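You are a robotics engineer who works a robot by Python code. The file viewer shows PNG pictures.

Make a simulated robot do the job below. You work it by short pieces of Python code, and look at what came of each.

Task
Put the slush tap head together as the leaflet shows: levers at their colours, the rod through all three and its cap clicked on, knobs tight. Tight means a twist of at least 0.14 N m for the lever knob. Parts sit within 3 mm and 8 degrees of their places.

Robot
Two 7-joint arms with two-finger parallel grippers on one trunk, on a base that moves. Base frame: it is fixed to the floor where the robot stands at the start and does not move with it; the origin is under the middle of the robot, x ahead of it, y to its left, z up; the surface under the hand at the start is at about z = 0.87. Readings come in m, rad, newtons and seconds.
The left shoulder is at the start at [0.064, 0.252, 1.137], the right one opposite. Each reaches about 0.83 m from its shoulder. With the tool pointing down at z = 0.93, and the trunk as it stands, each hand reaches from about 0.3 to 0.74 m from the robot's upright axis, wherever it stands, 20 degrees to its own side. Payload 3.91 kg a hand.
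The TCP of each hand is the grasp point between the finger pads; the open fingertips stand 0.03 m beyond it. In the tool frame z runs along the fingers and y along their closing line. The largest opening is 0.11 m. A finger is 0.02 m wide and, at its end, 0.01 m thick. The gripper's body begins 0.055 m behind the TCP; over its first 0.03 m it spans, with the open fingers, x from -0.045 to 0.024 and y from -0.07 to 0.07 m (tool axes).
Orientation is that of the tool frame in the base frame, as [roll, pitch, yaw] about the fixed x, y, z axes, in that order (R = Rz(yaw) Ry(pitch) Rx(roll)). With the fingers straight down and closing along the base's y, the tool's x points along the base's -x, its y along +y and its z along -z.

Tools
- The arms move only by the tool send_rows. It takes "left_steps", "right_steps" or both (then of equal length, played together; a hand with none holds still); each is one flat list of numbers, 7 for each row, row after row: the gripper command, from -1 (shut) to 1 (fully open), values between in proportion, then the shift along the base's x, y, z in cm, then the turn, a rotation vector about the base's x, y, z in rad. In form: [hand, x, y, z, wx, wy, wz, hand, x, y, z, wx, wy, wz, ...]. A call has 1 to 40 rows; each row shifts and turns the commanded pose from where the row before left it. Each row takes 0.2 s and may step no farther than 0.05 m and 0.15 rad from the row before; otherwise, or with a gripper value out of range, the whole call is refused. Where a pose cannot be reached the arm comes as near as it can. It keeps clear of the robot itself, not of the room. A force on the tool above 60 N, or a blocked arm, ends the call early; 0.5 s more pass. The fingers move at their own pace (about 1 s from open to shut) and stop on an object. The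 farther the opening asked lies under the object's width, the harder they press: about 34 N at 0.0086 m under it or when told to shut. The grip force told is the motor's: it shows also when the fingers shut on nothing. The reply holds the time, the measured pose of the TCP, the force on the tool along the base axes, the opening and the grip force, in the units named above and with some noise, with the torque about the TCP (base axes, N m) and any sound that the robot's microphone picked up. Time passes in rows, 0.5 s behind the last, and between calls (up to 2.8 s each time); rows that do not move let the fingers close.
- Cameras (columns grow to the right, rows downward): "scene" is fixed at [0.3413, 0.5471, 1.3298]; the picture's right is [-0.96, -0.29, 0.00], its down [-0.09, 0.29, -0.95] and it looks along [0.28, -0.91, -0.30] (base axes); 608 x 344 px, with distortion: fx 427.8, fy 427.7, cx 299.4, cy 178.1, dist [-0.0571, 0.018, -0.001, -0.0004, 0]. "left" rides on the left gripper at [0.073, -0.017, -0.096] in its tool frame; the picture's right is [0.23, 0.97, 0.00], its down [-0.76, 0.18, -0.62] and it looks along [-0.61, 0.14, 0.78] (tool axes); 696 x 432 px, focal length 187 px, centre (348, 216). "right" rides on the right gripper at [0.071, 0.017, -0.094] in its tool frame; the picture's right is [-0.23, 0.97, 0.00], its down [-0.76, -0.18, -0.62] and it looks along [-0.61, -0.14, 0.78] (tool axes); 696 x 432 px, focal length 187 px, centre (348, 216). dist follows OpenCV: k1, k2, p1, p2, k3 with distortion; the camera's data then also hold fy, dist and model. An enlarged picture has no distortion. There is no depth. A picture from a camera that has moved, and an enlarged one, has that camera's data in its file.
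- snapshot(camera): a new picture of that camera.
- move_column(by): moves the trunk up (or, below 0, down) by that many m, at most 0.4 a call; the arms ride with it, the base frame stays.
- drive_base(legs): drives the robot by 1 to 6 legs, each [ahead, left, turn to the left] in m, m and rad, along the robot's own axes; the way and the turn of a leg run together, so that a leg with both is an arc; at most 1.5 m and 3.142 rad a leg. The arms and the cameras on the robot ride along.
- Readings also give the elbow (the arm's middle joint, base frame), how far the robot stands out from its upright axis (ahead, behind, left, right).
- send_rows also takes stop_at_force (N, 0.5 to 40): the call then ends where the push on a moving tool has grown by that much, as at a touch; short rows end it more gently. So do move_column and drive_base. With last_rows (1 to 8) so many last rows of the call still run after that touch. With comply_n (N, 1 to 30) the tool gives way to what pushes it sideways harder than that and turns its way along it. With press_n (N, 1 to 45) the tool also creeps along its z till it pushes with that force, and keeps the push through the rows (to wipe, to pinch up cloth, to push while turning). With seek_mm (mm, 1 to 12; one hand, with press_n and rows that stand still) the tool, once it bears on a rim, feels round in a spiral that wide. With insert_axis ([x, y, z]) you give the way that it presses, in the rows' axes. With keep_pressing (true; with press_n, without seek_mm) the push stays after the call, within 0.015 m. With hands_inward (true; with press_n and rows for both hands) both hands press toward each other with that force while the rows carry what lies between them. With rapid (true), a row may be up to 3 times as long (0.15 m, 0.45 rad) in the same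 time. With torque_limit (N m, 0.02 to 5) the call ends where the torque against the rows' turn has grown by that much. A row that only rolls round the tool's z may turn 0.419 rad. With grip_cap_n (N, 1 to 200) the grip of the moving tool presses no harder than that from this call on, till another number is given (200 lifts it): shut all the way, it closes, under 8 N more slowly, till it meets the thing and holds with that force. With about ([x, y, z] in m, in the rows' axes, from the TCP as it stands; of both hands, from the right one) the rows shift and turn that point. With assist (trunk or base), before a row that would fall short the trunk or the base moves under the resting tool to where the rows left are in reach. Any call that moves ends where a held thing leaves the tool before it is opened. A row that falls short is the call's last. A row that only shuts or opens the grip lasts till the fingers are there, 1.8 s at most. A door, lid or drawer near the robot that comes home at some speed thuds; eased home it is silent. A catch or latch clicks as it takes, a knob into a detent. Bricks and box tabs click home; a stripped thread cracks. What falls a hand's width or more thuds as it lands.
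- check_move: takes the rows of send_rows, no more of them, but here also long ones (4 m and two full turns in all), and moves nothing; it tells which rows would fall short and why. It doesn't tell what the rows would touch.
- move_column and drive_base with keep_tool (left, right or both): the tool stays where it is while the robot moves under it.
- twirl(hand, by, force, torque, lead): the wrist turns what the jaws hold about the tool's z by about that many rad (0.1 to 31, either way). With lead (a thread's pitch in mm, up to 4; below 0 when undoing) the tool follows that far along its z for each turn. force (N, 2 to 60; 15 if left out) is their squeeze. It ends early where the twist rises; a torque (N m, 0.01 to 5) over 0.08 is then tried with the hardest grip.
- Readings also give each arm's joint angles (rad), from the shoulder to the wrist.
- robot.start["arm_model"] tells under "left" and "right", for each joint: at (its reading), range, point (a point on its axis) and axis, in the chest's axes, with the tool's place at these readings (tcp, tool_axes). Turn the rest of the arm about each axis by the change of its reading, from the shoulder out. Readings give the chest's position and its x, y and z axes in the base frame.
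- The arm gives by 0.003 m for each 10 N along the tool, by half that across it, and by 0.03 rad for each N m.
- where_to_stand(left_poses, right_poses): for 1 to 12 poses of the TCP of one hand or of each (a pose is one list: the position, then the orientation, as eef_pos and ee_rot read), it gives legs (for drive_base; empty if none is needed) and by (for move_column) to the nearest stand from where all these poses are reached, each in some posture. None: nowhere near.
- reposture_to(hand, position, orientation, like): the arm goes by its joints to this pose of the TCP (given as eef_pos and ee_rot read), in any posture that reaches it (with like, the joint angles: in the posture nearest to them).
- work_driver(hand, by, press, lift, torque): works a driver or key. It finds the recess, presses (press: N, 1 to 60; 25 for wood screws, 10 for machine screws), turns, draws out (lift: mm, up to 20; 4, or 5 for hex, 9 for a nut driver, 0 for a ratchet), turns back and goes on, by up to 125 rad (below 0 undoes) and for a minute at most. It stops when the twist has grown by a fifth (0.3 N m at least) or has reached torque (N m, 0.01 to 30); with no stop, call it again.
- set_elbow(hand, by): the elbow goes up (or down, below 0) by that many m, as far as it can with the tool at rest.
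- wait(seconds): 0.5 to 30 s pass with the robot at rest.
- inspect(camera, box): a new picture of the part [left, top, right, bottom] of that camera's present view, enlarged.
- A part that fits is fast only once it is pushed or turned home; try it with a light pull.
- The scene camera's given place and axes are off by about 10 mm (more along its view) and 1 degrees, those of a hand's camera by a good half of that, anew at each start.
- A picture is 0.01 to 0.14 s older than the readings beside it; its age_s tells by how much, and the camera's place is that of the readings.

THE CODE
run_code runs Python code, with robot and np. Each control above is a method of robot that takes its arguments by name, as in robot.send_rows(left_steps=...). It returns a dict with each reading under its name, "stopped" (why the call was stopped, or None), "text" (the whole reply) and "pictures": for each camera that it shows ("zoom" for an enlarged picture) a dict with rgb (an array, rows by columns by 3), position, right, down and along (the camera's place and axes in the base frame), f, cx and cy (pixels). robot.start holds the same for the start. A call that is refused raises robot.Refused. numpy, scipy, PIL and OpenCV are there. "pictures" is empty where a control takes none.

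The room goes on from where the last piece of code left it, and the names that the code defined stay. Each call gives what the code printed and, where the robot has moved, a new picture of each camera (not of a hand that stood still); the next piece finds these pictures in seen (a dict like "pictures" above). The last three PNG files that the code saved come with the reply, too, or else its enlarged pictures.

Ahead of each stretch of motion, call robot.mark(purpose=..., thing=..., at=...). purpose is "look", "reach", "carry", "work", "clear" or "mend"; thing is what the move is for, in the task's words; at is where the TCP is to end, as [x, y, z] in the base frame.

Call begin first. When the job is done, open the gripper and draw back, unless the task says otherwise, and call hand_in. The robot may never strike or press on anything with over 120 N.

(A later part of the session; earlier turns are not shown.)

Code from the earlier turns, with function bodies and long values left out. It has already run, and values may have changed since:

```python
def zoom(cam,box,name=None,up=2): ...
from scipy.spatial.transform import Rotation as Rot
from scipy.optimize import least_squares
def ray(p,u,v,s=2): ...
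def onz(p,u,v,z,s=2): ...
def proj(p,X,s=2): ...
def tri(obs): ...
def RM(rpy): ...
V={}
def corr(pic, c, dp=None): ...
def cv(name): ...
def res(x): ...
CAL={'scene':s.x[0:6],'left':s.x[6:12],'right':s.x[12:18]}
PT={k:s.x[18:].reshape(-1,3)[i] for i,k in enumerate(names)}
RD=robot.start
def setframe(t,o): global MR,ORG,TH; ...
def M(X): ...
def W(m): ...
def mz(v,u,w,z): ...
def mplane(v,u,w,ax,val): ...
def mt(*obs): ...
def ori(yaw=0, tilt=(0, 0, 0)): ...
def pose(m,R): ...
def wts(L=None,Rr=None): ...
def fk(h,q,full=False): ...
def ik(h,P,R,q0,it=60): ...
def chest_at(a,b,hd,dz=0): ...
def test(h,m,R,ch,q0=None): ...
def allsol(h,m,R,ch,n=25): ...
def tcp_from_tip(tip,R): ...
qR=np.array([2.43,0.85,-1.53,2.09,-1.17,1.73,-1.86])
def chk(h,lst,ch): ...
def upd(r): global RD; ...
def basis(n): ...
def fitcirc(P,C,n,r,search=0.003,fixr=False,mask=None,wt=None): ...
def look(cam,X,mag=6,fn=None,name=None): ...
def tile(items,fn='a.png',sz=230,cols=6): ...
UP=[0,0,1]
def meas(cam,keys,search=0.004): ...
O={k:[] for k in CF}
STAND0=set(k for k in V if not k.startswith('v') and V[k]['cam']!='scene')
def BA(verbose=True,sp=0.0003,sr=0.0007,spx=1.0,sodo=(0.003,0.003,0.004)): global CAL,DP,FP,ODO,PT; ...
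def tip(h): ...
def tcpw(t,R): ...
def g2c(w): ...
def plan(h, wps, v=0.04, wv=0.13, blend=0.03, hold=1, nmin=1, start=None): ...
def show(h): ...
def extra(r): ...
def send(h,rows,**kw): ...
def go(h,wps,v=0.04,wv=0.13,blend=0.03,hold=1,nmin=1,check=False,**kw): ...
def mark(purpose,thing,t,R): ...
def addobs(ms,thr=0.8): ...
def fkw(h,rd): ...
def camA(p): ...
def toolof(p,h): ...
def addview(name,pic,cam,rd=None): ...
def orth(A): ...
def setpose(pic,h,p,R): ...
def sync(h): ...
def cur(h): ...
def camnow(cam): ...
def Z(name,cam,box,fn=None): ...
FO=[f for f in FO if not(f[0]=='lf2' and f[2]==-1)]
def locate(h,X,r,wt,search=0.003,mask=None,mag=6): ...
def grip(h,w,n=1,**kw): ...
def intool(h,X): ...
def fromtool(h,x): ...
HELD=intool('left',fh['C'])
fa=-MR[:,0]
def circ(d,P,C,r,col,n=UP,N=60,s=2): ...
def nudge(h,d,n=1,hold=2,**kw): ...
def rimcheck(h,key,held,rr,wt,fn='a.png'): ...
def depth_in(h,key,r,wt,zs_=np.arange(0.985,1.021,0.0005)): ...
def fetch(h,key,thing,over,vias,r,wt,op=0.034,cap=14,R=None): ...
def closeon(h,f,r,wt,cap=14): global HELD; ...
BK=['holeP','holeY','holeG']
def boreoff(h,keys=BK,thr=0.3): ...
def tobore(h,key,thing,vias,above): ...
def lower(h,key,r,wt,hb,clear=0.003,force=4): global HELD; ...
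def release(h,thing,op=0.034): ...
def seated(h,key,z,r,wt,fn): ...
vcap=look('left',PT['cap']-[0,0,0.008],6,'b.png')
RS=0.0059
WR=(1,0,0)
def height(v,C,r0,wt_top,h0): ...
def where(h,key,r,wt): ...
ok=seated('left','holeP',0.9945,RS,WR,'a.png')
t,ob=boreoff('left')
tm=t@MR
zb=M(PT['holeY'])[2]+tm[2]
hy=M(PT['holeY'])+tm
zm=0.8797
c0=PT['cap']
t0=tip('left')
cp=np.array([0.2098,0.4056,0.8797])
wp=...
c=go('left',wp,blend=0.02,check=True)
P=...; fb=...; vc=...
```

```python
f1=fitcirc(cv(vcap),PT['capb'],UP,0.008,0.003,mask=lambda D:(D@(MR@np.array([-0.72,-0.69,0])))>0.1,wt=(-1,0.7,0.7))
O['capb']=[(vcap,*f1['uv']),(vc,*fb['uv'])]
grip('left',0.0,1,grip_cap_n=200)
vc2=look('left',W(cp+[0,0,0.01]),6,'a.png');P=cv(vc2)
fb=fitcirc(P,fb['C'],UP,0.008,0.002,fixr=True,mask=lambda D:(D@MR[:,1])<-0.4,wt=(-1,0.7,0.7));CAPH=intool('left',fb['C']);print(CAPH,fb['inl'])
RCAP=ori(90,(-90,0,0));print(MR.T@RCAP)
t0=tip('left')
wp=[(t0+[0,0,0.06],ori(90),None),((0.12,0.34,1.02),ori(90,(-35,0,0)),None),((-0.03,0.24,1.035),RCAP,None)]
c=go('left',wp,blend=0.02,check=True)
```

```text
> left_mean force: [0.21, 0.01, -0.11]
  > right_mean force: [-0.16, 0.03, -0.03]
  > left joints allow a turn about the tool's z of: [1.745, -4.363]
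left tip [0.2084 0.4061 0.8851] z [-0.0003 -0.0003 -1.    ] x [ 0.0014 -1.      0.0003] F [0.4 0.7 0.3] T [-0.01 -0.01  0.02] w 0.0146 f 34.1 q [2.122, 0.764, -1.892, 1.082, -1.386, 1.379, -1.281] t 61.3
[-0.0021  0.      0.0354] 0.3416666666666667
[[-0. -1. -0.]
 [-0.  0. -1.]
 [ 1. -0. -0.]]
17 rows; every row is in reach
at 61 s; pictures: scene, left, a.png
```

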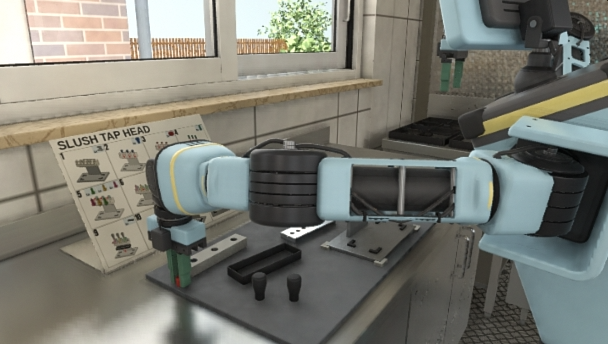

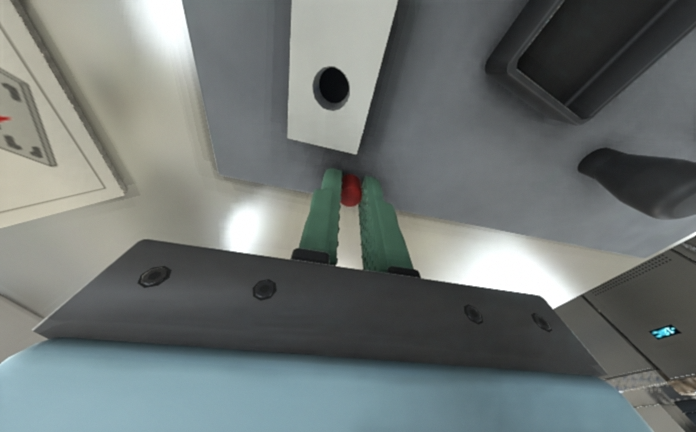

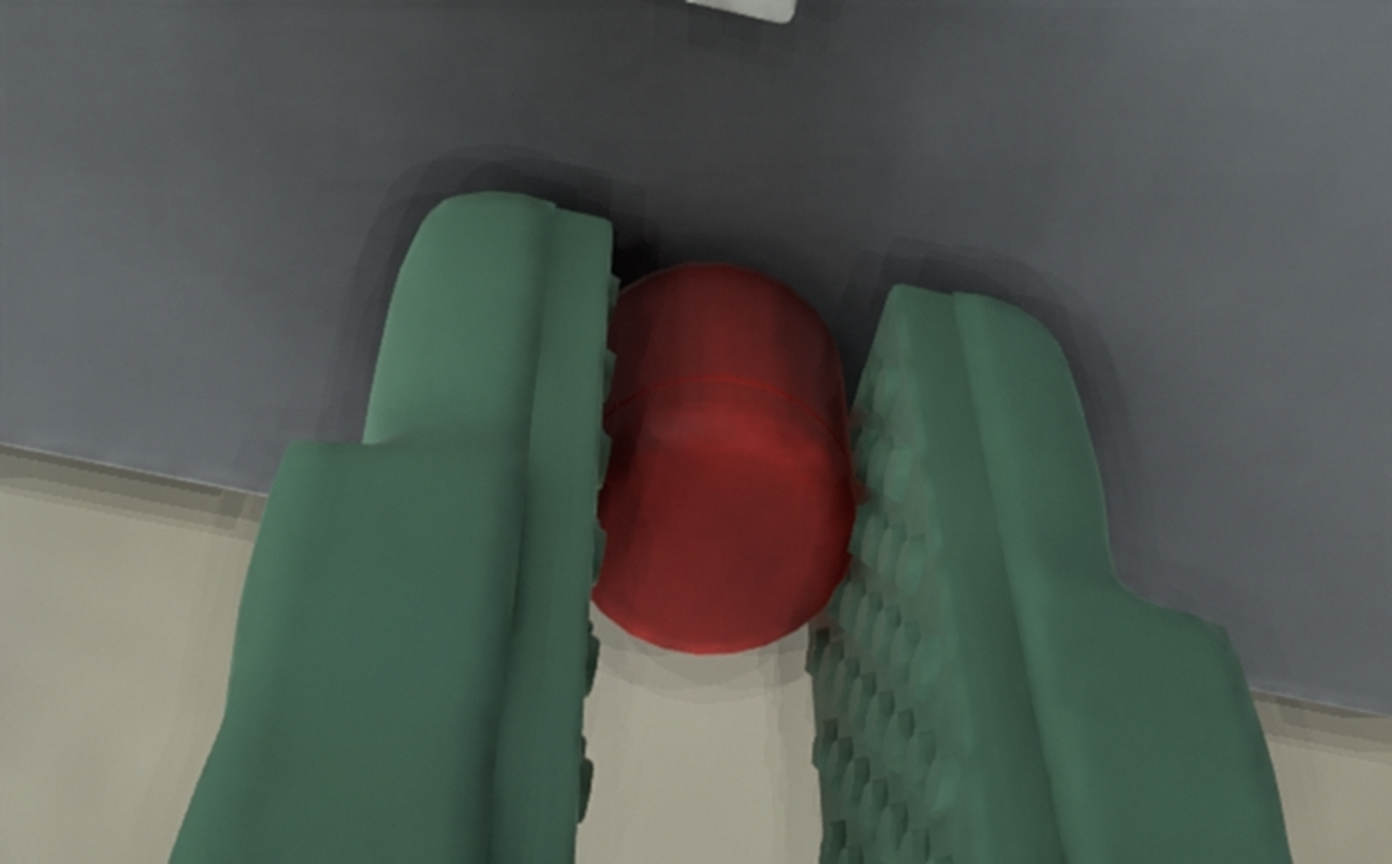

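```python
Z('hc','left',[270,70,386,170],'a.png');Z('trayL','left',[470,0,696,140],'b.png')
mark('carry','rod cap (to wait left of the head)',wp[-1][0],RCAP)
go('left',wp,blend=0.02)
print(M(RD['left_elbow']))
look('left',PT['earPhole'],6,'c.png','earL0')
```

```text
> left joints allow a turn about the tool's z of: [1.047, -4.887]
left tip [-0.0293  0.2396  1.0351] z [ 0.0031 -1.     -0.0002] x [ 0.0029 -0.0002  1.    ] F [-0.2 -0.2 -0.1] T [-0.01  0.01 -0.03] w 0.0146 f 33.8 q [1.778, 1.508, -1.616, 2.021, 0.005, 1.056, -1.876] t 65.0
[-0.3001  0.582   1.124 ]
at 65 s; pictures: scene, left, a.png, b.png, c.png
```

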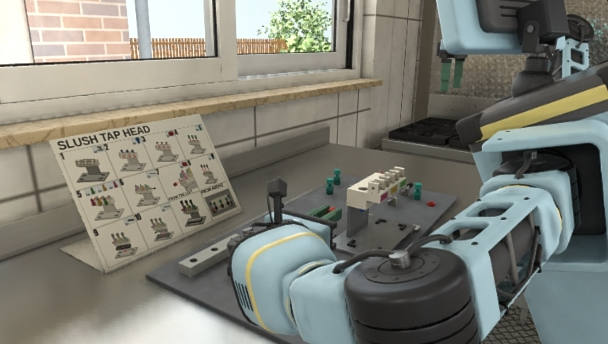

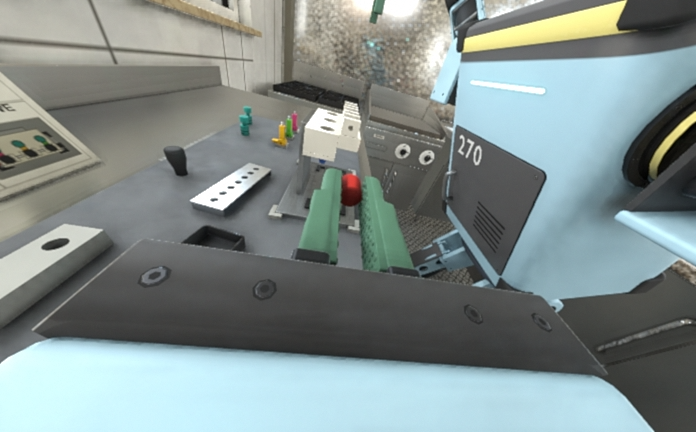

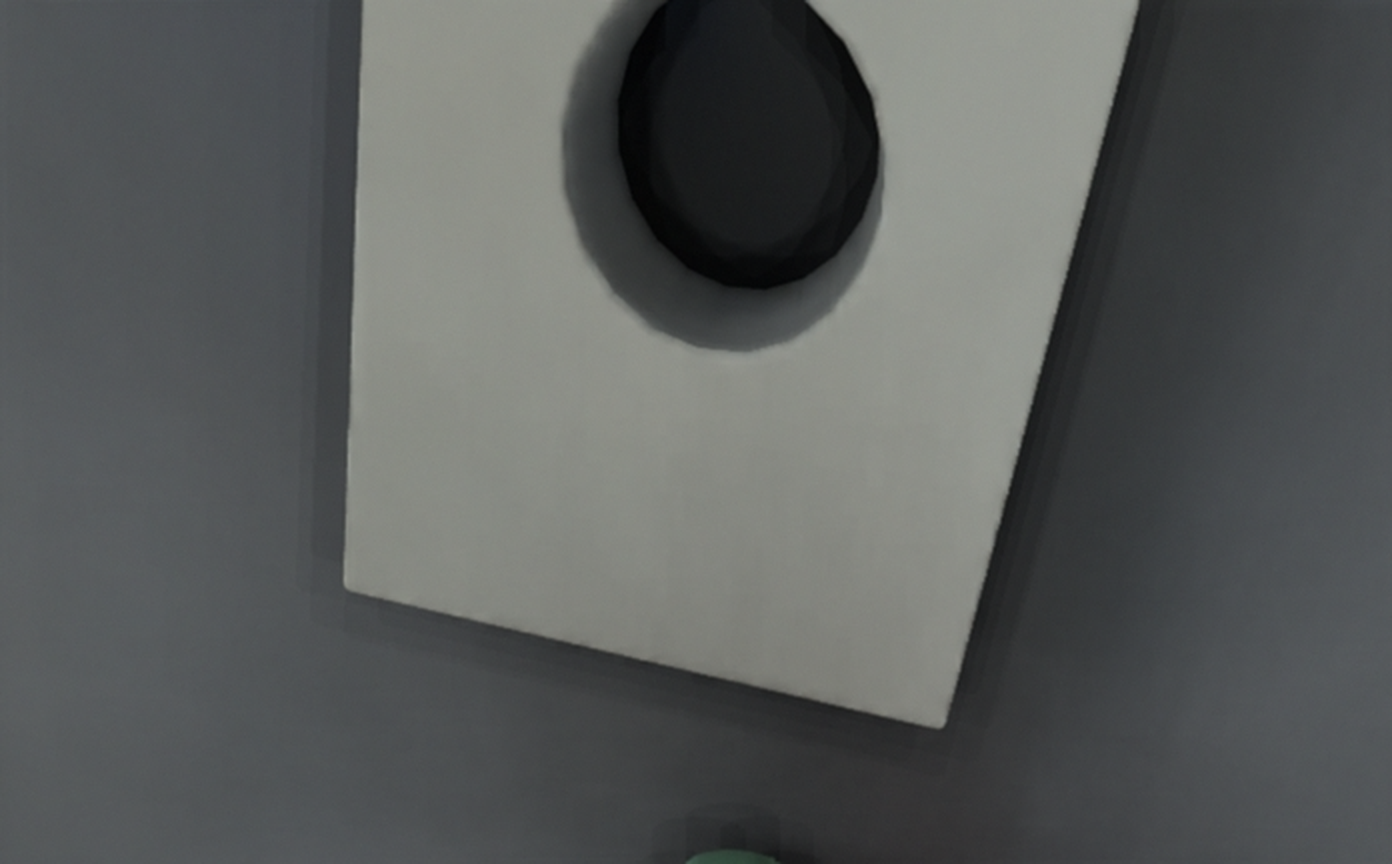

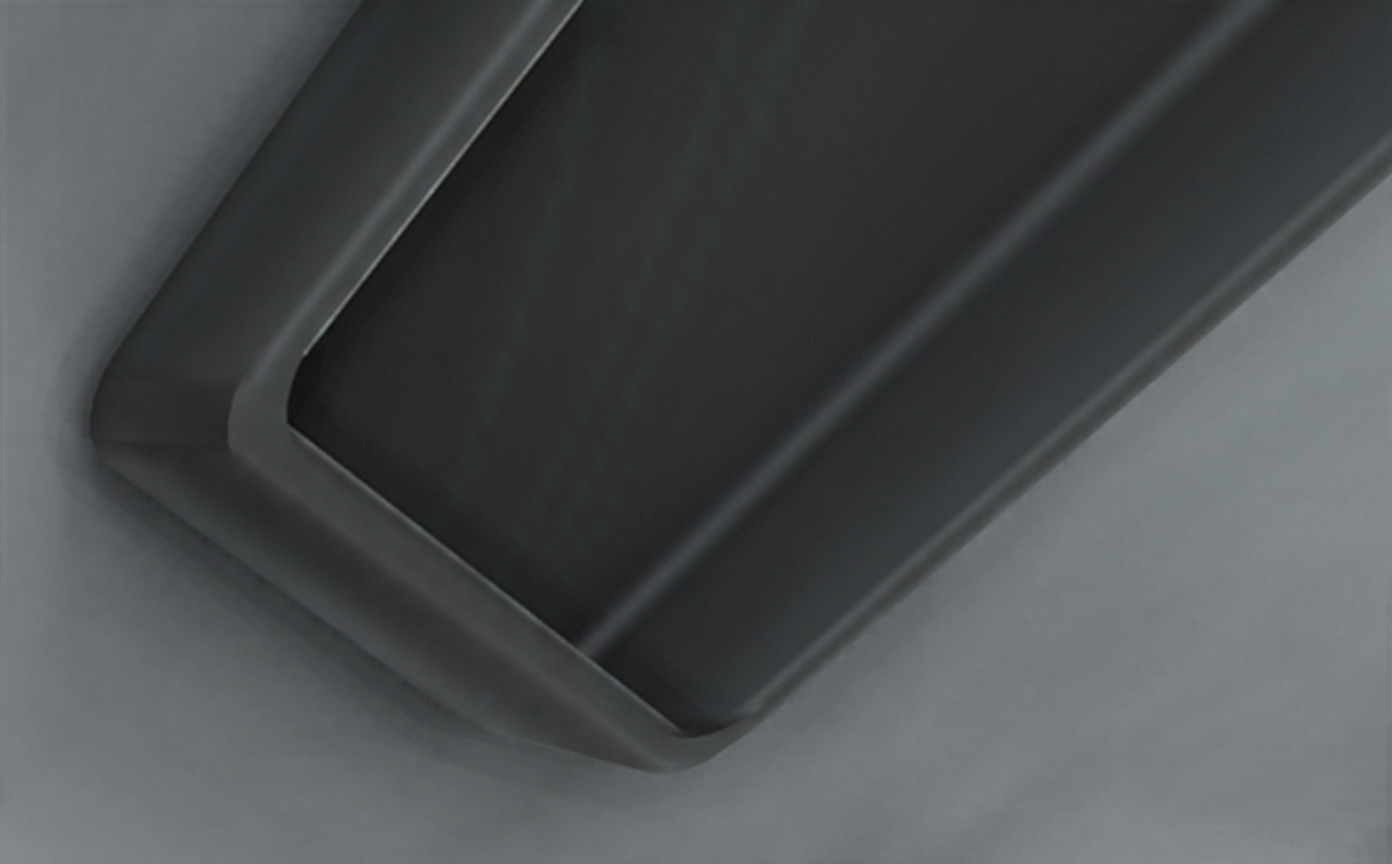

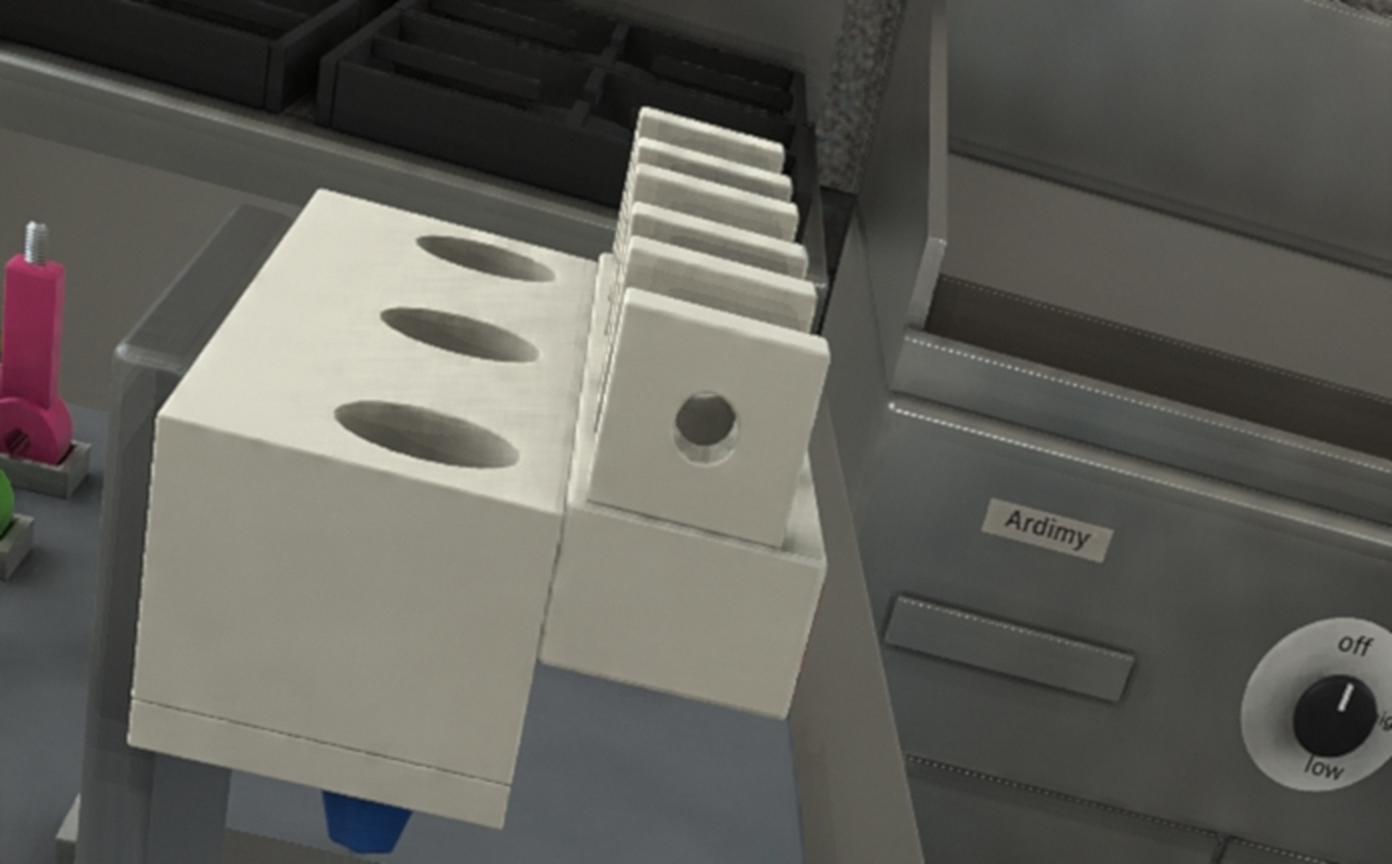

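```python
m1=meas('left',['holeP','holeY','holeG','gh0','gh3','gh6'],0.006)
addobs(m1)
f=fitcirc(cv('earL0'),W(mplane('earL0',705,428,1,M(PT['earPhole'])[1])),MR[:,1],0.0037,0.0005);print(M(f['C']),f['r'],f['inl'],f['uv'])
O['earPhole']=[('i',456,340),('l2',871,647),('earL0',*f['uv'])]
O['holdFL']=[(vcap,238,465),('hc',945,729),('h',290,383),('l3',843,750)]
import inspect as _i
BAsrc=None
def BA(verbose=True,sp=0.0005,sr=0.0012,spx=1.0,sodo=(0.003,0.003,0.004),sfp=(0.001,0.0015,0.004)):
    global CAL,PT,FP,ODO,DD
    names=[k for k in O if len(O[k])>1]
    X0=np.array([PT[k] if k in PT else tri([(cv(a),u,v) for a,u,v in O[k]])[0] for k in names])
    used=sorted({a for k in names for a,u,v in O[k]}|{f[0] for f in FO})
    key=lambda a:(V[a]['cam'],)+tuple(np.round(V[a]['pic']['position'],4))
    keys=sorted({key(a) for a in used if V[a]['cam']!='scene'})
    ki={a:(keys.index(key(a)) if V[a]['cam']!='scene' else -1) for a in used}
    n0=24;n1=n0+6*len(keys)
    ob=[(i,a,u,v) for i,k in enumerate(names) for a,u,v in O[k]]
    def pack(vs):
        return np.array([camA(V[a]['pic']) for a in vs]),np.array([V[a]['pic']['position'] for a in vs]),np.array([[V[a]['pic'][x] for x in('f','cx','cy')] for a in vs]),np.array([['scene','left','right'].index(V[a]['cam']) for a in vs])
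    vs=[o[1] for o in ob];A,Pp,K,ci=pack(vs);pi=np.array([o[0] for o in ob]);uv=np.array([o[2:] for o in ob]);kk=np.array([ki[a] for a in vs]);s0=np.array([a in STAND0 for a in vs])
    Af,Pf,Kf,cf=pack([f[0] for f in FO]);Rf=np.array([V[f[0]]['R'] for f in FO]);tf=np.array([V[f[0]]['p'] for f in FO]);Ff=np.array([f[1:] for f in FO],float)
    def pr(A,P,K,X):
        c=np.einsum('nij,ni->nj',A,X-P);return 2*(c[:,:2]/c[:,2:]*K[:,:1]+K[:,1:])
    def res(x):
        C=x[:18].reshape(3,6);fp=x[18:21];od=x[21:24];D=np.vstack([x[n0:n1].reshape(-1,6),np.zeros(6)]);X=x[n1:].reshape(-1,3)[pi].copy()
        RC=Rot.from_rotvec(C[:,3:]).as_matrix()
        X[s0]=X[s0]@Rot.from_euler('z',od[2]).as_matrix().T+[od[0],od[1],0]
        A2=Rot.from_rotvec(D[:,3:]).as_matrix()[kk]@A@RC[ci];P2=Pp+np.einsum('nij,nj->ni',A,C[ci,:3])+D[kk,:3]
        e=(pr(A2,P2,K,X)-uv)/spx
        Xf=tf+np.einsum('nij,nj->ni',Rf,np.stack([Ff[:,0]*(0.01+fp[0])+fp[1],Ff[:,1]*Ff[:,4]/2,0*Ff[:,0]+0.03+fp[2]],1))
        ef=(pr(Af@RC[cf],Pf+np.einsum('nij,nj->ni',Af,C[cf,:3]),Kf,Xf)-Ff[:,2:4])/2
        return np.concatenate([e.ravel(),ef.ravel(),x[0:3]/0.015,x[3:6]/0.02,x[6:9]/0.012,x[9:12]/0.012,x[12:15]/0.012,x[15:18]/0.012,fp/np.array(sfp),od/np.array(sodo),(D[:-1]/np.array([sp]*3+[sr]*3)).ravel()])
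    x0=np.r_[CAL['scene'],CAL['left'],CAL['right'],FP,ODO,np.zeros(6*len(keys)),X0.ravel()]
    s=least_squares(res,x0,loss='soft_l1',x_scale=0.001,max_nfev=60)
    CAL={'scene':s.x[0:6],'left':s.x[6:12],'right':s.x[12:18]};FP=s.x[18:21];ODO=s.x[21:24]
    D=s.x[n0:n1].reshape(-1,6)
    for i,k in enumerate(names): PT[k]=s.x[n1:].reshape(-1,3)[i]
    cov=np.sqrt(np.diag(np.linalg.inv(s.jac.T@s.jac)))
    print('cal mm/mrad\n',np.round(s.x[:18].reshape(3,6)*1000,1),'\nsd\n',np.round(cov[:18].reshape(3,6)*1000,1),'FP',FP,cov[18:21],'odo',ODO,'cost',round(s.cost,1))
    if verbose:
        for k,d in zip(keys,D): print(k[0],M(k[1:]),np.round(d*1000,1))
        e=s.fun[:2*len(ob)].reshape(-1,2)*spx
        for i,k in enumerate(names): print(k,M(PT[k]),'sd',np.round(cov[n1+3*i:n1+3*i+3]*1000,1),[(vs[j],round(float(np.linalg.norm(e[j])),1)) for j in np.where(pi==i)[0] if np.linalg.norm(e[j])>1])
BA()
Z('levS','left',[225,95,341,167],'a.png')
```

```text
left holeP v112 [-1.18 -2.99] r 11.37 inl 0.97
left holeY v113 [-1.11 -1.69] r 11.26 inl 0.97
left holeG v114 [-1.12 -0.61] r 11.17 inl 0.99
left gh0 v115 [-1.71 -2.31] r 5.77 inl 1.00
left gh3 v116 [-1.73 -1.86] r 5.69 inl 1.00
left gh6 v117 [-1.72 -1.41] r 5.63 inl 0.92
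[-0.0313  0.0759  1.0328] 0.003681252228127586 0.7333333333333333 [706.1902 428.8816]
cal mm/mrad
 [[-12.7   9.  -22.4  -0.4 -11.5  -9.3]
 [ -1.8   0.8  14.1  -2.4   1.3  -1.3]
 [ -4.   -7.3 -17.    3.1  -2.5  -1. ]] 
sd
 [[1.3 1.5 1.3 1.5 1.3 1.1]
 [0.2 0.5 0.6 1.2 1.1 1. ]
 [0.3 0.5 0.8 1.5 1.3 1.2]] FP [-0.0006  0.0018 -0.0027] [0.0001 0.0004 0.0007] odo [-0.0001  0.0007 -0.0008] cost 25.3
left [-0.2561  0.2369  1.344 ] [ 0.2 -0.1  0.4 -1.3 -0.4  0.6]
left [-0.1245 -0.0702  1.3449] [ 1.1  0.7 -0.7  0.2  0.1 -0.4]
left [-0.0715 -0.0702  1.1811] [-0.8 -0.2  0.1  0.3 -0.2  0.1]
left [-0.0704 -0.0705  1.1473] [ 0.4  0.2  0.2  0.1 -0.3  0.1]
left [-0.0704  0.0409  1.1481] [-0.5 -0.2 -0.2 -0.1  0.3 -0.2]
left [-0.0127  0.3654  1.1084] [-0.   0.3  0.3 -0.4 -0.1 -0.6]
left [0.1551 0.2093 1.0687] [ 0.3  0.1 -0.1 -0.2 -0.1  0.5]
left [0.158  0.2151 1.0314] [ 0.  -0.7  0.  -0.3 -0.  -0.2]
left [0.157  0.3349 1.0328] [ 0.1  0.4  0.2  0.3 -0.2  0.1]
left [0.2253 0.3329 1.0109] [-0.4 -0.1 -0.  -0.1  0.2  0.1]
left [0.2255 0.3331 1.0109] [-0.1 -0.1 -0.1 -0.1  0.   0. ]
right [-0.1281 -0.3279  1.3324] [ 0.1 -0.4 -0.3 -0.3  0.4 -0. ]
right [-0.1854 -0.0131  1.3322] [-0.2  0.1  0.1  0.3 -0.1 -0.2]
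holeP [0.0003 0.0568 1.0214] sd [0.4 0.3 0.6] []
holeY [0.0003 0.0019 1.0215] sd [0.4 0.3 0.6] []
holeG [ 0.0003 -0.0531  1.0215] sd [0.5 0.3 0.7] []
n1 [0.2297 0.2317 0.9122] sd [0.5 0.3 0.7] []
n2 [0.2297 0.2917 0.9121] sd [0.5 0.4 0.7] []
n3 [0.2296 0.3516 0.9121] sd [0.6 0.5 0.7] []
sealL [-0.0688  0.2741  0.8899] sd [0.5 0.5 0.8] []
sealB [0.2406 0.1747 0.89  ] sd [0.5 0.3 0.7] []
sealR [-0.0525 -0.2934  0.8898] sd [0.6 0.5 0.9] []
gh0 [0.1497 0.1163 0.8968] sd [0.4 0.3 0.6] []
gh3 [0.1405 0.0572 0.8969] sd [0.5 0.3 0.6] []
gh6 [ 0.1315 -0.002   0.8968] sd [0.5 0.3 0.6] []
plateFL [-0.0746  0.111   0.8913] sd [0.5 0.5 0.8] [('l2', 1.1)]
plateFR [-0.0735 -0.1066  0.8909] sd [0.6 0.7 1. ] [('g', 1.4), ('r2', 2.4)]
earPhole [-0.0319  0.076   1.0345] sd [0.4 0.4 0.6] []
rodtip [ 0.0398 -0.1939  0.906 ] sd [0.6 0.7 0.8] []
studG [ 0.1278 -0.2612  0.9489] sd [0.9 1.5 1.4] []
pistC [-0.001  -0.3172  0.9312] sd [0.7 1.1 1.1] []
cap [0.2084 0.406  0.8995] sd [0.7 0.7 0.9] [('l3', 1.7)]
capb [0.2085 0.4067 0.8811] sd [0.6 0.8 1.7] []
holdFL [0.2117 0.3762 0.9038] sd [0.5 0.4 0.7] []
at 65 s; pictures: a.png
```

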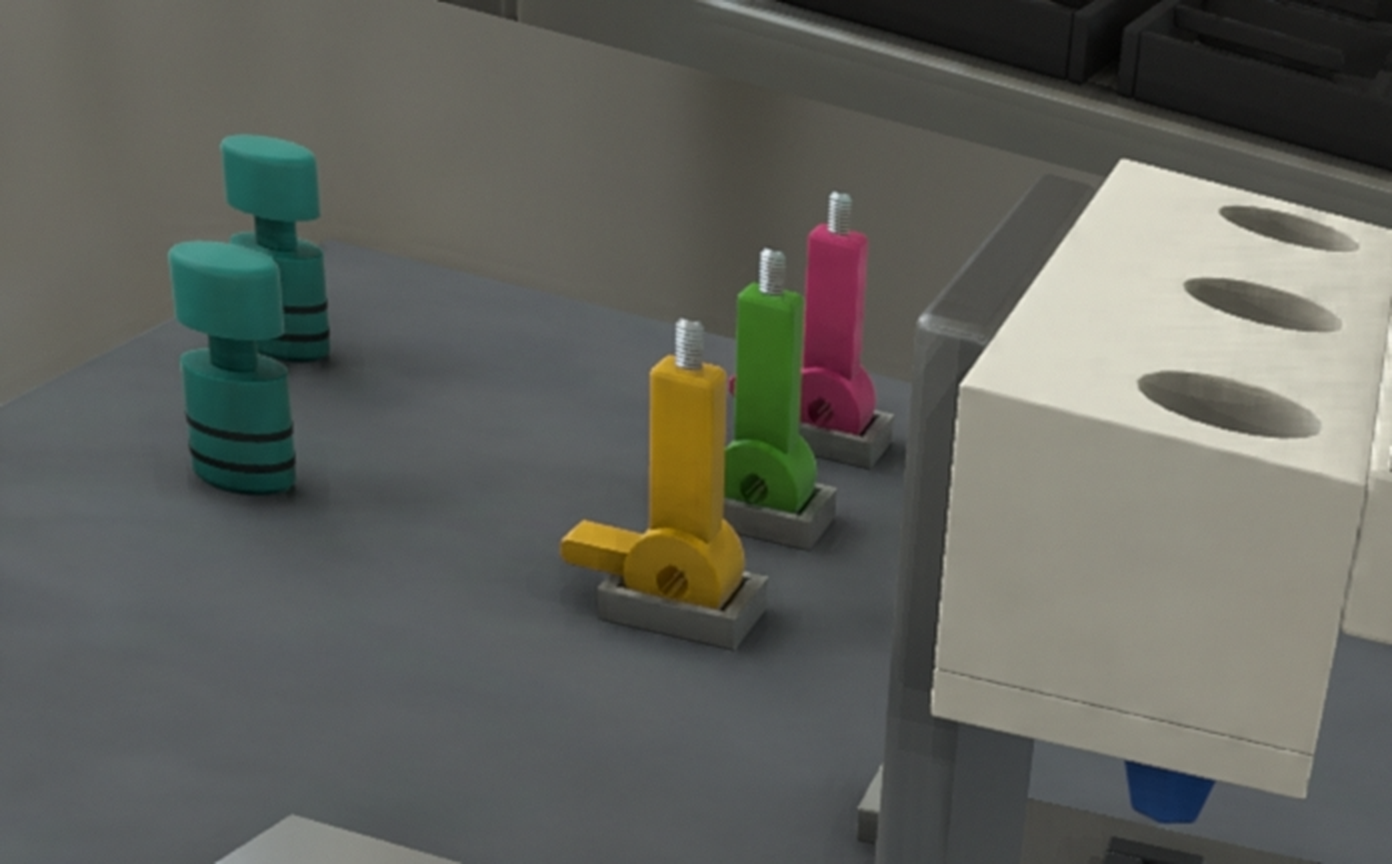

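```python
def chest(): return np.array(RD['chest position']),orth(np.array(RD['chest axes']).T)
n=M(PT['sealR']);tg=np.array([n[0],n[1]-0.02,1.12])
q,e,er,mg=test('right',tcp_from_tip(tg,ori()),ori(),chest(),qR);print(q,e,er,mg)
q0=np.array(RD['right_joint angles']);ch=chest()
for s_ in np.linspace(0,1,6):
    p,R,ax,pt=fk('right',q0+(q-q0)*s_,True);print(M(ch[1]@p+ch[0]),(MR.T@ch[1]@R)[:,2],M(ch[1]@pt[3]+ch[0]))
mark('reach','seal ring 3',n,ori())
ps=pose(tcp_from_tip(tg,ori()),ori())
r=upd(robot.reposture_to(hand='right',position=ps[:3],orientation=ps[3:],like=[float(x) for x in q]));extra(r);show('right');show('left')
```

```text
[ 2.48    1.1679 -1.3772  2.1241 -1.0782  1.9687 -2.0662] 2.3674081583972963e-05 7.137411498706624e-05 0.038430579387334296
[-0.0577 -0.3473  1.2388] [-0.0002  0.0005 -1.    ] [-0.3114 -0.5043  1.3496]
[-0.0953 -0.4231  1.2163] [ 0.0558  0.1363 -0.9891] [-0.3723 -0.5487  1.2844]
[-0.1047 -0.4414  1.1707] [ 0.0606  0.2839 -0.9569] [-0.3761 -0.5758  1.2067]
[-0.0862 -0.4114  1.1381] [ 0.0125  0.3468 -0.9379] [-0.3292 -0.5836  1.1548]
[-0.0634 -0.3586  1.1336] [-0.0336  0.2549 -0.9664] [-0.2606 -0.5725  1.1545]
[-0.0525 -0.3134  1.15  ] [ 0.      0.0001 -1.    ] [-0.2079 -0.5451  1.2079]
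right tip [-0.0524 -0.3138  1.1194] z [ 0.0034  0.0027 -1.    ] x [-1.      0.0001 -0.0034] F [-0.6  0.1 -0.3] T [-0.02  0.   -0.03] w 0.11 f 0.1 q [2.435, 1.173, -1.342, 2.131, -1.093, 1.972, -2.065] t 70.2
left tip [-0.0292  0.2395  1.0352] z [ 0.0013 -1.     -0.0012] x [ 0.0025 -0.0012  1.    ] F [ 0.2  0.2 -0.5] T [ 0.    0.   -0.02] w 0.0146 f 34.2 q [1.768, 1.503, -1.618, 2.014, 0.003, 1.058, -1.885] t 70.2
at 70 s; pictures: scene, right, left
```

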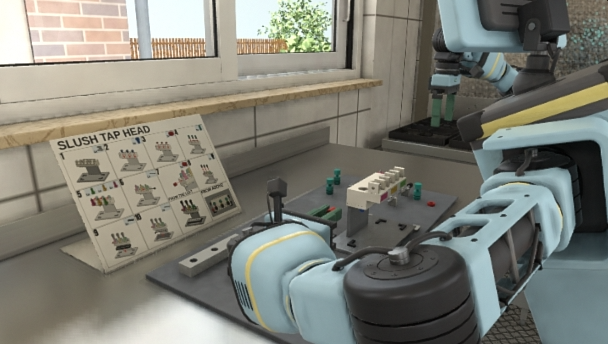

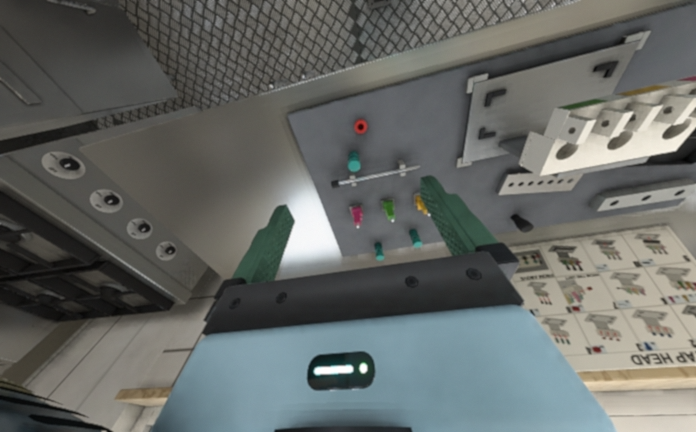

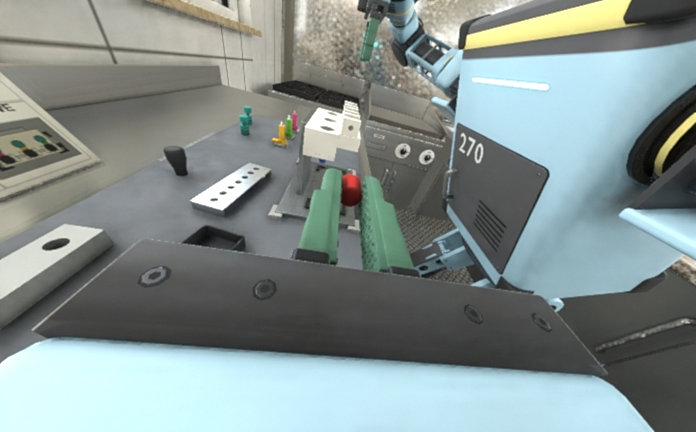

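```python
m1=meas('right',['sealR','holeG','holeY','gh6','gh3'],0.004);addobs(m1)
BA(verbose=False)
Z('rr1','right',[325,140,441,212],'a.png');Z('rr2','right',[335,192,451,264],'b.png')
for k in('sealR','holeG','holeY','holeP'): print(k,M(PT[k]))
```

```text
right sealR v118 [-0.51 -0.87] r 5.81 inl 1.00
right holeG v119 [-0.26 -0.21] r 11.61 inl 0.81
right holeY v120 [-0.13  0.01] r 11.58 inl 0.82
right gh6 v121 [-0.11 -0.35] r 5.70 inl 0.94
right gh3 v122 [-0.13 -0.25] r 5.61 inl 0.91
cal mm/mrad
 [[-12.8   8.9 -22.6  -0.6 -11.4  -9.3]
 [ -1.8   0.9  14.1  -2.4   1.2  -1.3]
 [ -4.   -7.3 -17.    3.   -2.6  -1.1]] 
sd
 [[1.3 1.5 1.3 1.4 1.2 1.1]
 [0.2 0.5 0.6 1.2 1.1 0.9]
 [0.3 0.5 0.8 1.3 1.2 1.1]] FP [-0.0006  0.0018 -0.0027] [0.0001 0.0004 0.0007] odo [ 0.      0.0006 -0.0006] cost 26.9
sealR [-0.0526 -0.2937  0.8896]
holeG [ 0.0003 -0.0532  1.0214]
holeY [0.0003 0.0018 1.0214]
holeP [0.0002 0.0568 1.0214]
at 70 s; pictures: a.png, b.png
```

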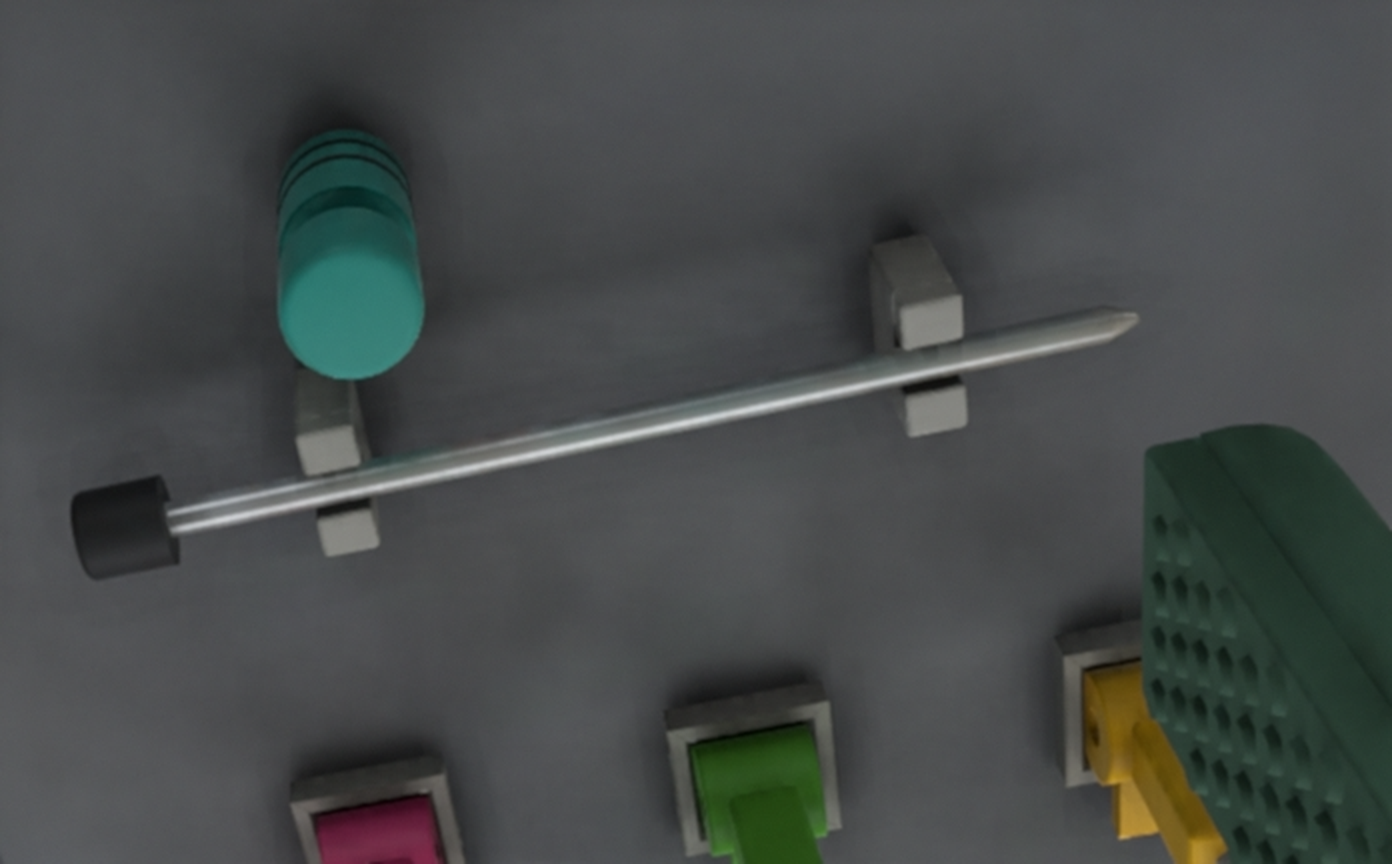

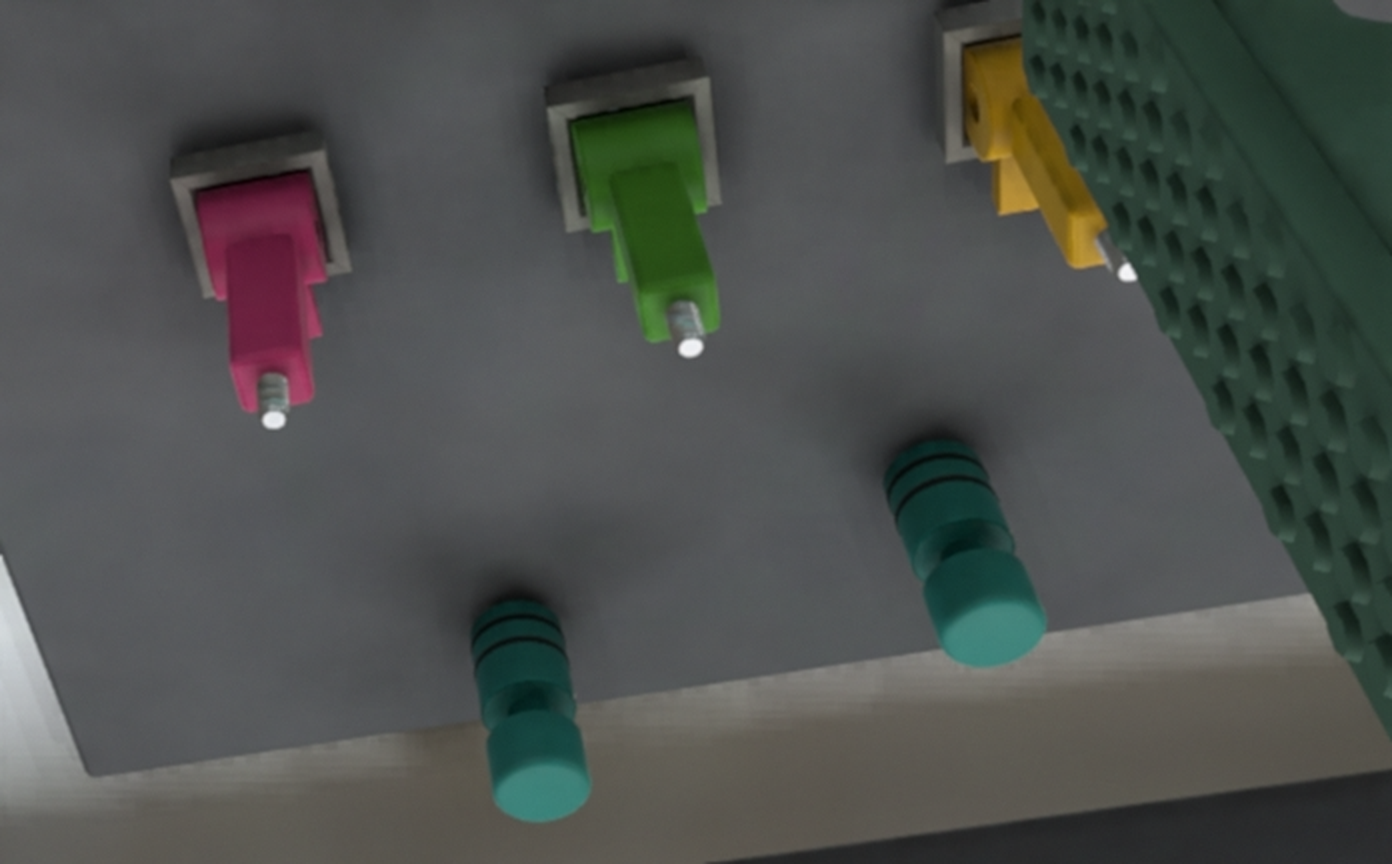

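```python
SP={}
for k,o in {'P':[('rr2',274,419),('levS',840,195)],'G':[('rr2',690,347),('levS',772,252)],'Y':[('rr2',1128,272),('levS',689,323)]}.items():
    SP[k],e=mt(*o);print('stud',k,SP[k],e)
for k,o in {'pistA':[('rr2',542,789),('levS',270,147)],'pistB':[('rr2',990,629),('levS',225,257)],'pistC':[('rr1',351,318),('g',843,149),('r1',502,305)]}.items():
    X,e=mt(*o);PT[k]=W(X);print(k,X,e)
y=SP['Y']
def rel(u,v,db): return np.round((mplane('levS',u,v,1,y[1]+db)-[y[0],y[1],0.882])*1000,1)
print('hole',rel(672,581,0.011),'hub top',rel(676,530,0.011),'hub back',rel(623,575,0.011),'hub front',rel(726,585,0.011))
print('tongue tip',rel(560,548,0.006),'top',rel(575,540,0.006),'bot',rel(575,564,0.006),rel(620,546,0.006),rel(620,571,0.006))
print('stalk top',rel(650,372,0.007),rel(713,380,0.007),'stud',rel(676,340,0),rel(703,342,0),rel(689,366,0))
print('green widths',[np.round((mz('rr2',u,v,z)-SP['G'])*1000,1) for u,v,z in [(571,125,0.899),(693,101,0.899),(643,340,0.940),(719,330,0.940),(638,300,0.940),(716,290,0.940)]])
pb=M(PT['pistB'])
print('piston',[np.round((mplane('levS',u,v,1,pb[1]+db)-[pb[0],pb[1],0.882])*1000,1) for u,v,db in [(224,271,0.0108),(222,337,0.0108),(228,382,0.0108),(238,491,0.0108),(209,350,0),(257,355,0),(170,262,0),(281,275,0)]])
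print('rod',mt(('rr1',1138,318),('r1',888,392),('ears1',632,571)),[mz('rr1',u,v,0.906) for u,v in [(170,520),(76,537),(120,482),(135,572),(700,403),(703,428),(1110,322)]])
```

```text
stud P [ 0.1311 -0.3387  0.9461] [0.1, 0.1]
stud G [ 0.1311 -0.2635  0.9461] [0.1, 0.1]
stud Y [ 0.131  -0.1885  0.9461] [0.1, 0.1]
pistA [ 0.267  -0.3044  0.9305] [0.4, 0.4]
pistB [ 0.2374 -0.2072  0.93  ] [0.6, 0.6]
pistC [-0.0007 -0.3181  0.9306] [0.3, 0.3, 0.5]
hole [-0.2 11.  10.3] hub top [-0.9 11.  22.2] hub back [10.9 11.   9.1] hub front [-12.4  11.   12.3]
tongue tip [26.6  6.  10. ] top [23.1  6.  12.7] bot [23.2  6.   7.1] [13.   6.  13.7] [13.   6.   7.9]
stalk top [ 6.3  7.  53.9] [-7.3  7.  55.5] stud [ 2.7 -0.  59.9] [-3.2 -0.  60.8] [-0.3 -0.  55.1]
green widths [array([-18.7, -12.1, -47.1]), array([-18.9,  10.8, -47.1]), array([ 1.7, -7.4, -6.1]), array([ 2.5,  6.1, -6.1]), array([-7.8, -7.4, -6.1]), array([-6.9,  6.3, -6.1])]
piston [array([-3.9, 10.8, 48.7]), array([-2.1, 10.8, 34.5]), array([-2.4, 10.8, 24.9]), array([-2.1, 10.8,  0.5]), array([ 6. ,  0. , 27.3]), array([-4.6,  0. , 28.8]), array([12.5,  0. , 44.5]), array([-11.6,   0. ,  47.5])]
rod (array([ 0.0405, -0.1949,  0.9043]), [0.3, 0.4, 0.4]) [array([ 0.0392, -0.358 ,  0.906 ]), array([ 0.0387, -0.3747,  0.906 ]), array([ 0.0302, -0.3645,  0.906 ]), array([ 0.0477, -0.3666,  0.906 ]), array([ 0.0381, -0.2665,  0.906 ]), array([ 0.0428, -0.2666,  0.906 ]), array([ 0.0391, -0.2   ,  0.906 ])]
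at 70 s; pictures: none, as the robot has not moved
```

```python
n=M(PT['sealR'])
vias=[((n[0],n[1]-0.004,1.0),ori(),0.04)]
c=go('right',vias+[(n+[0,0,0.05],ori(),0.032),(n-[0,0,0.0045],ori(),0.032)],check=True)
if 'every row' in c['text']:
    f,off=fetch('right','sealR','seal ring 3',0.0045,vias,RS,WR,op=0.032)
    if abs(off[0])<0.003 and abs(off[1])<0.002 and 0.003<off[2]<0.0062: closeon('right',f,RS,WR)
```

```text
9 rows; every row is in reach
  > right joints allow a turn about the tool's z of: [4.887, -0.873]
right tip [-0.0532 -0.2932  0.8864] z [-0.0008 -0.0043 -1.    ] x [-1.     -0.0011  0.0008] F [0.2 0.5 0.6] T [-0.04  0.01 -0.02] w 0.0319 f 0.2 q [2.007, 1.244, -1.658, 2.36, -1.658, 1.501, -2.023] t 72.2
  found [-0.0518 -0.2941  0.8896] r 5.99 inl 0.98
offset [ 0.0013 -0.0009  0.0032]
  > left_mean force: [0.08, 0.19, 0.02]
  > right_mean force: [-0.05, 0.15, -0.06]
  > right joints allow a turn about the tool's z of: [4.887, -0.873]
right tip [-0.053  -0.2931  0.8866] z [-0.0006 -0.0042 -1.    ] x [-1.     -0.0011  0.0006] F [1.  0.5 0.1] T [ 0.02 -0.02  0.02] w 0.0197 f 13.7 q [2.007, 1.244, -1.656, 2.36, -1.658, 1.501, -2.023] t 73.4
  found [-0.052  -0.2935  0.8896] r 5.99 inl 0.97
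HELD [-0.001  -0.0005  0.0271]
at 73 s; pictures: scene, right, left, 281_zoom.png, 284_zoom.png
```

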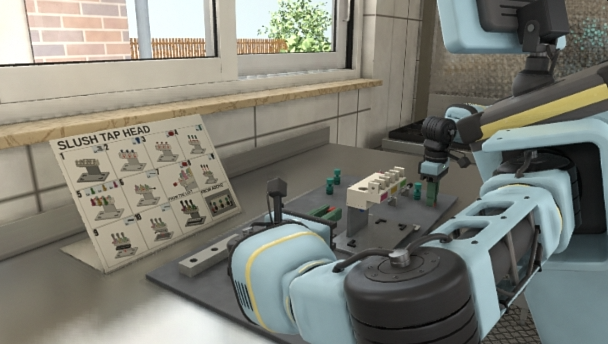

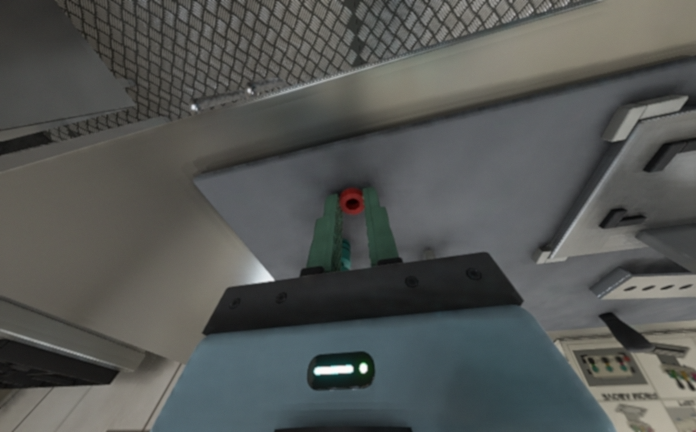

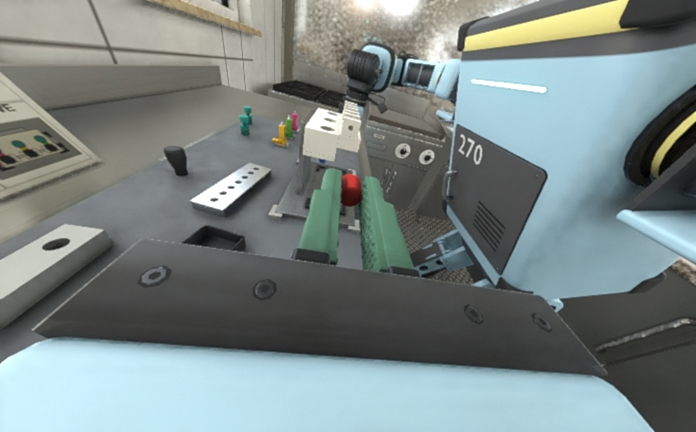

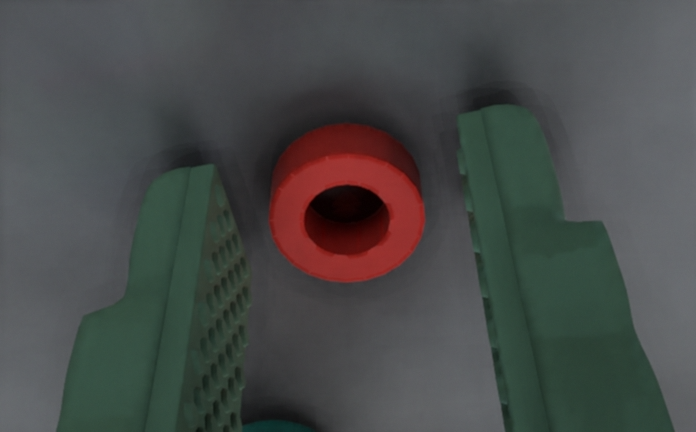

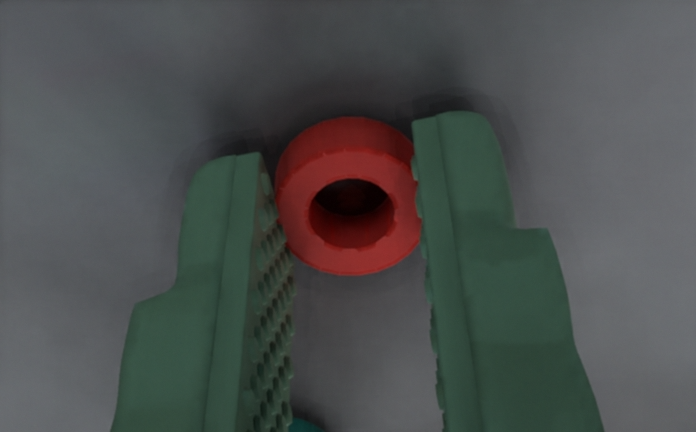

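```python
v=f['v']
ft=fitcirc(cv(v),f['C'],UP,0.0107,0.0006,wt=(-1,0.5,0.5),mask=lambda D:(D@fa)<0.1);print('outer',ft['r'],ft['inl'],M(ft['C']))
t0=tip('right')
tobore('right','holeG','seal ring 3 to the bore at green',[((t0[0],t0[1]+0.003,t0[2]+0.06),None,None),((-0.02,-0.17,1.075),None,None)],0.022)
fh=locate('right',fromtool('right',HELD),RS,WR,0.0012);print(intool('right',fh['C']))
ft=fitcirc(cv(fh['v']),fh['C'],UP,0.0107,0.0006,wt=(-1,1,1),mask=lambda D:(D@fa)<-0.3);print('outer',ft['r'],ft['inl'],M(ft['C']))
m1=meas('right',BK,0.003)
look('right',W(tip('right')),6,'a.png');vl=look('left',PT['holeG']+[0,0,0.01],6,'b.png')
```

```text
outer 0.010876041671686813 0.5333333333333333 [-0.0518 -0.2941  0.8896]
  > right joints allow a turn about the tool's z of: [4.887, -1.396]
right tip [-0.0006 -0.0539  1.042 ] z [-0.001  -0.0018 -1.    ] x [-1.      0.0001  0.001 ] F [-0.5  0.2  0.4] T [ 0.   -0.01 -0.01] w 0.0197 f 13.7 q [2.335, 0.415, -1.508, 1.913, -1.255, 1.651, -1.623] t 76.3
  found [ 0.0005 -0.0543  1.0449] r 5.97 inl 0.82
[-0.0011 -0.0004  0.0271]
outer 0.010656913608337388 0.35 [ 0.0005 -0.0544  1.0449]
right holeP v126 [ 0.47 -0.11] r 11.63 inl 0.84
right holeY v127 [ 0.39 -0.39] r 11.65 inl 0.97
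right holeG v128 [ 0.35 -0.73] r 11.67 inl 0.62
at 76 s; pictures: scene, right, a.png, b.png
```

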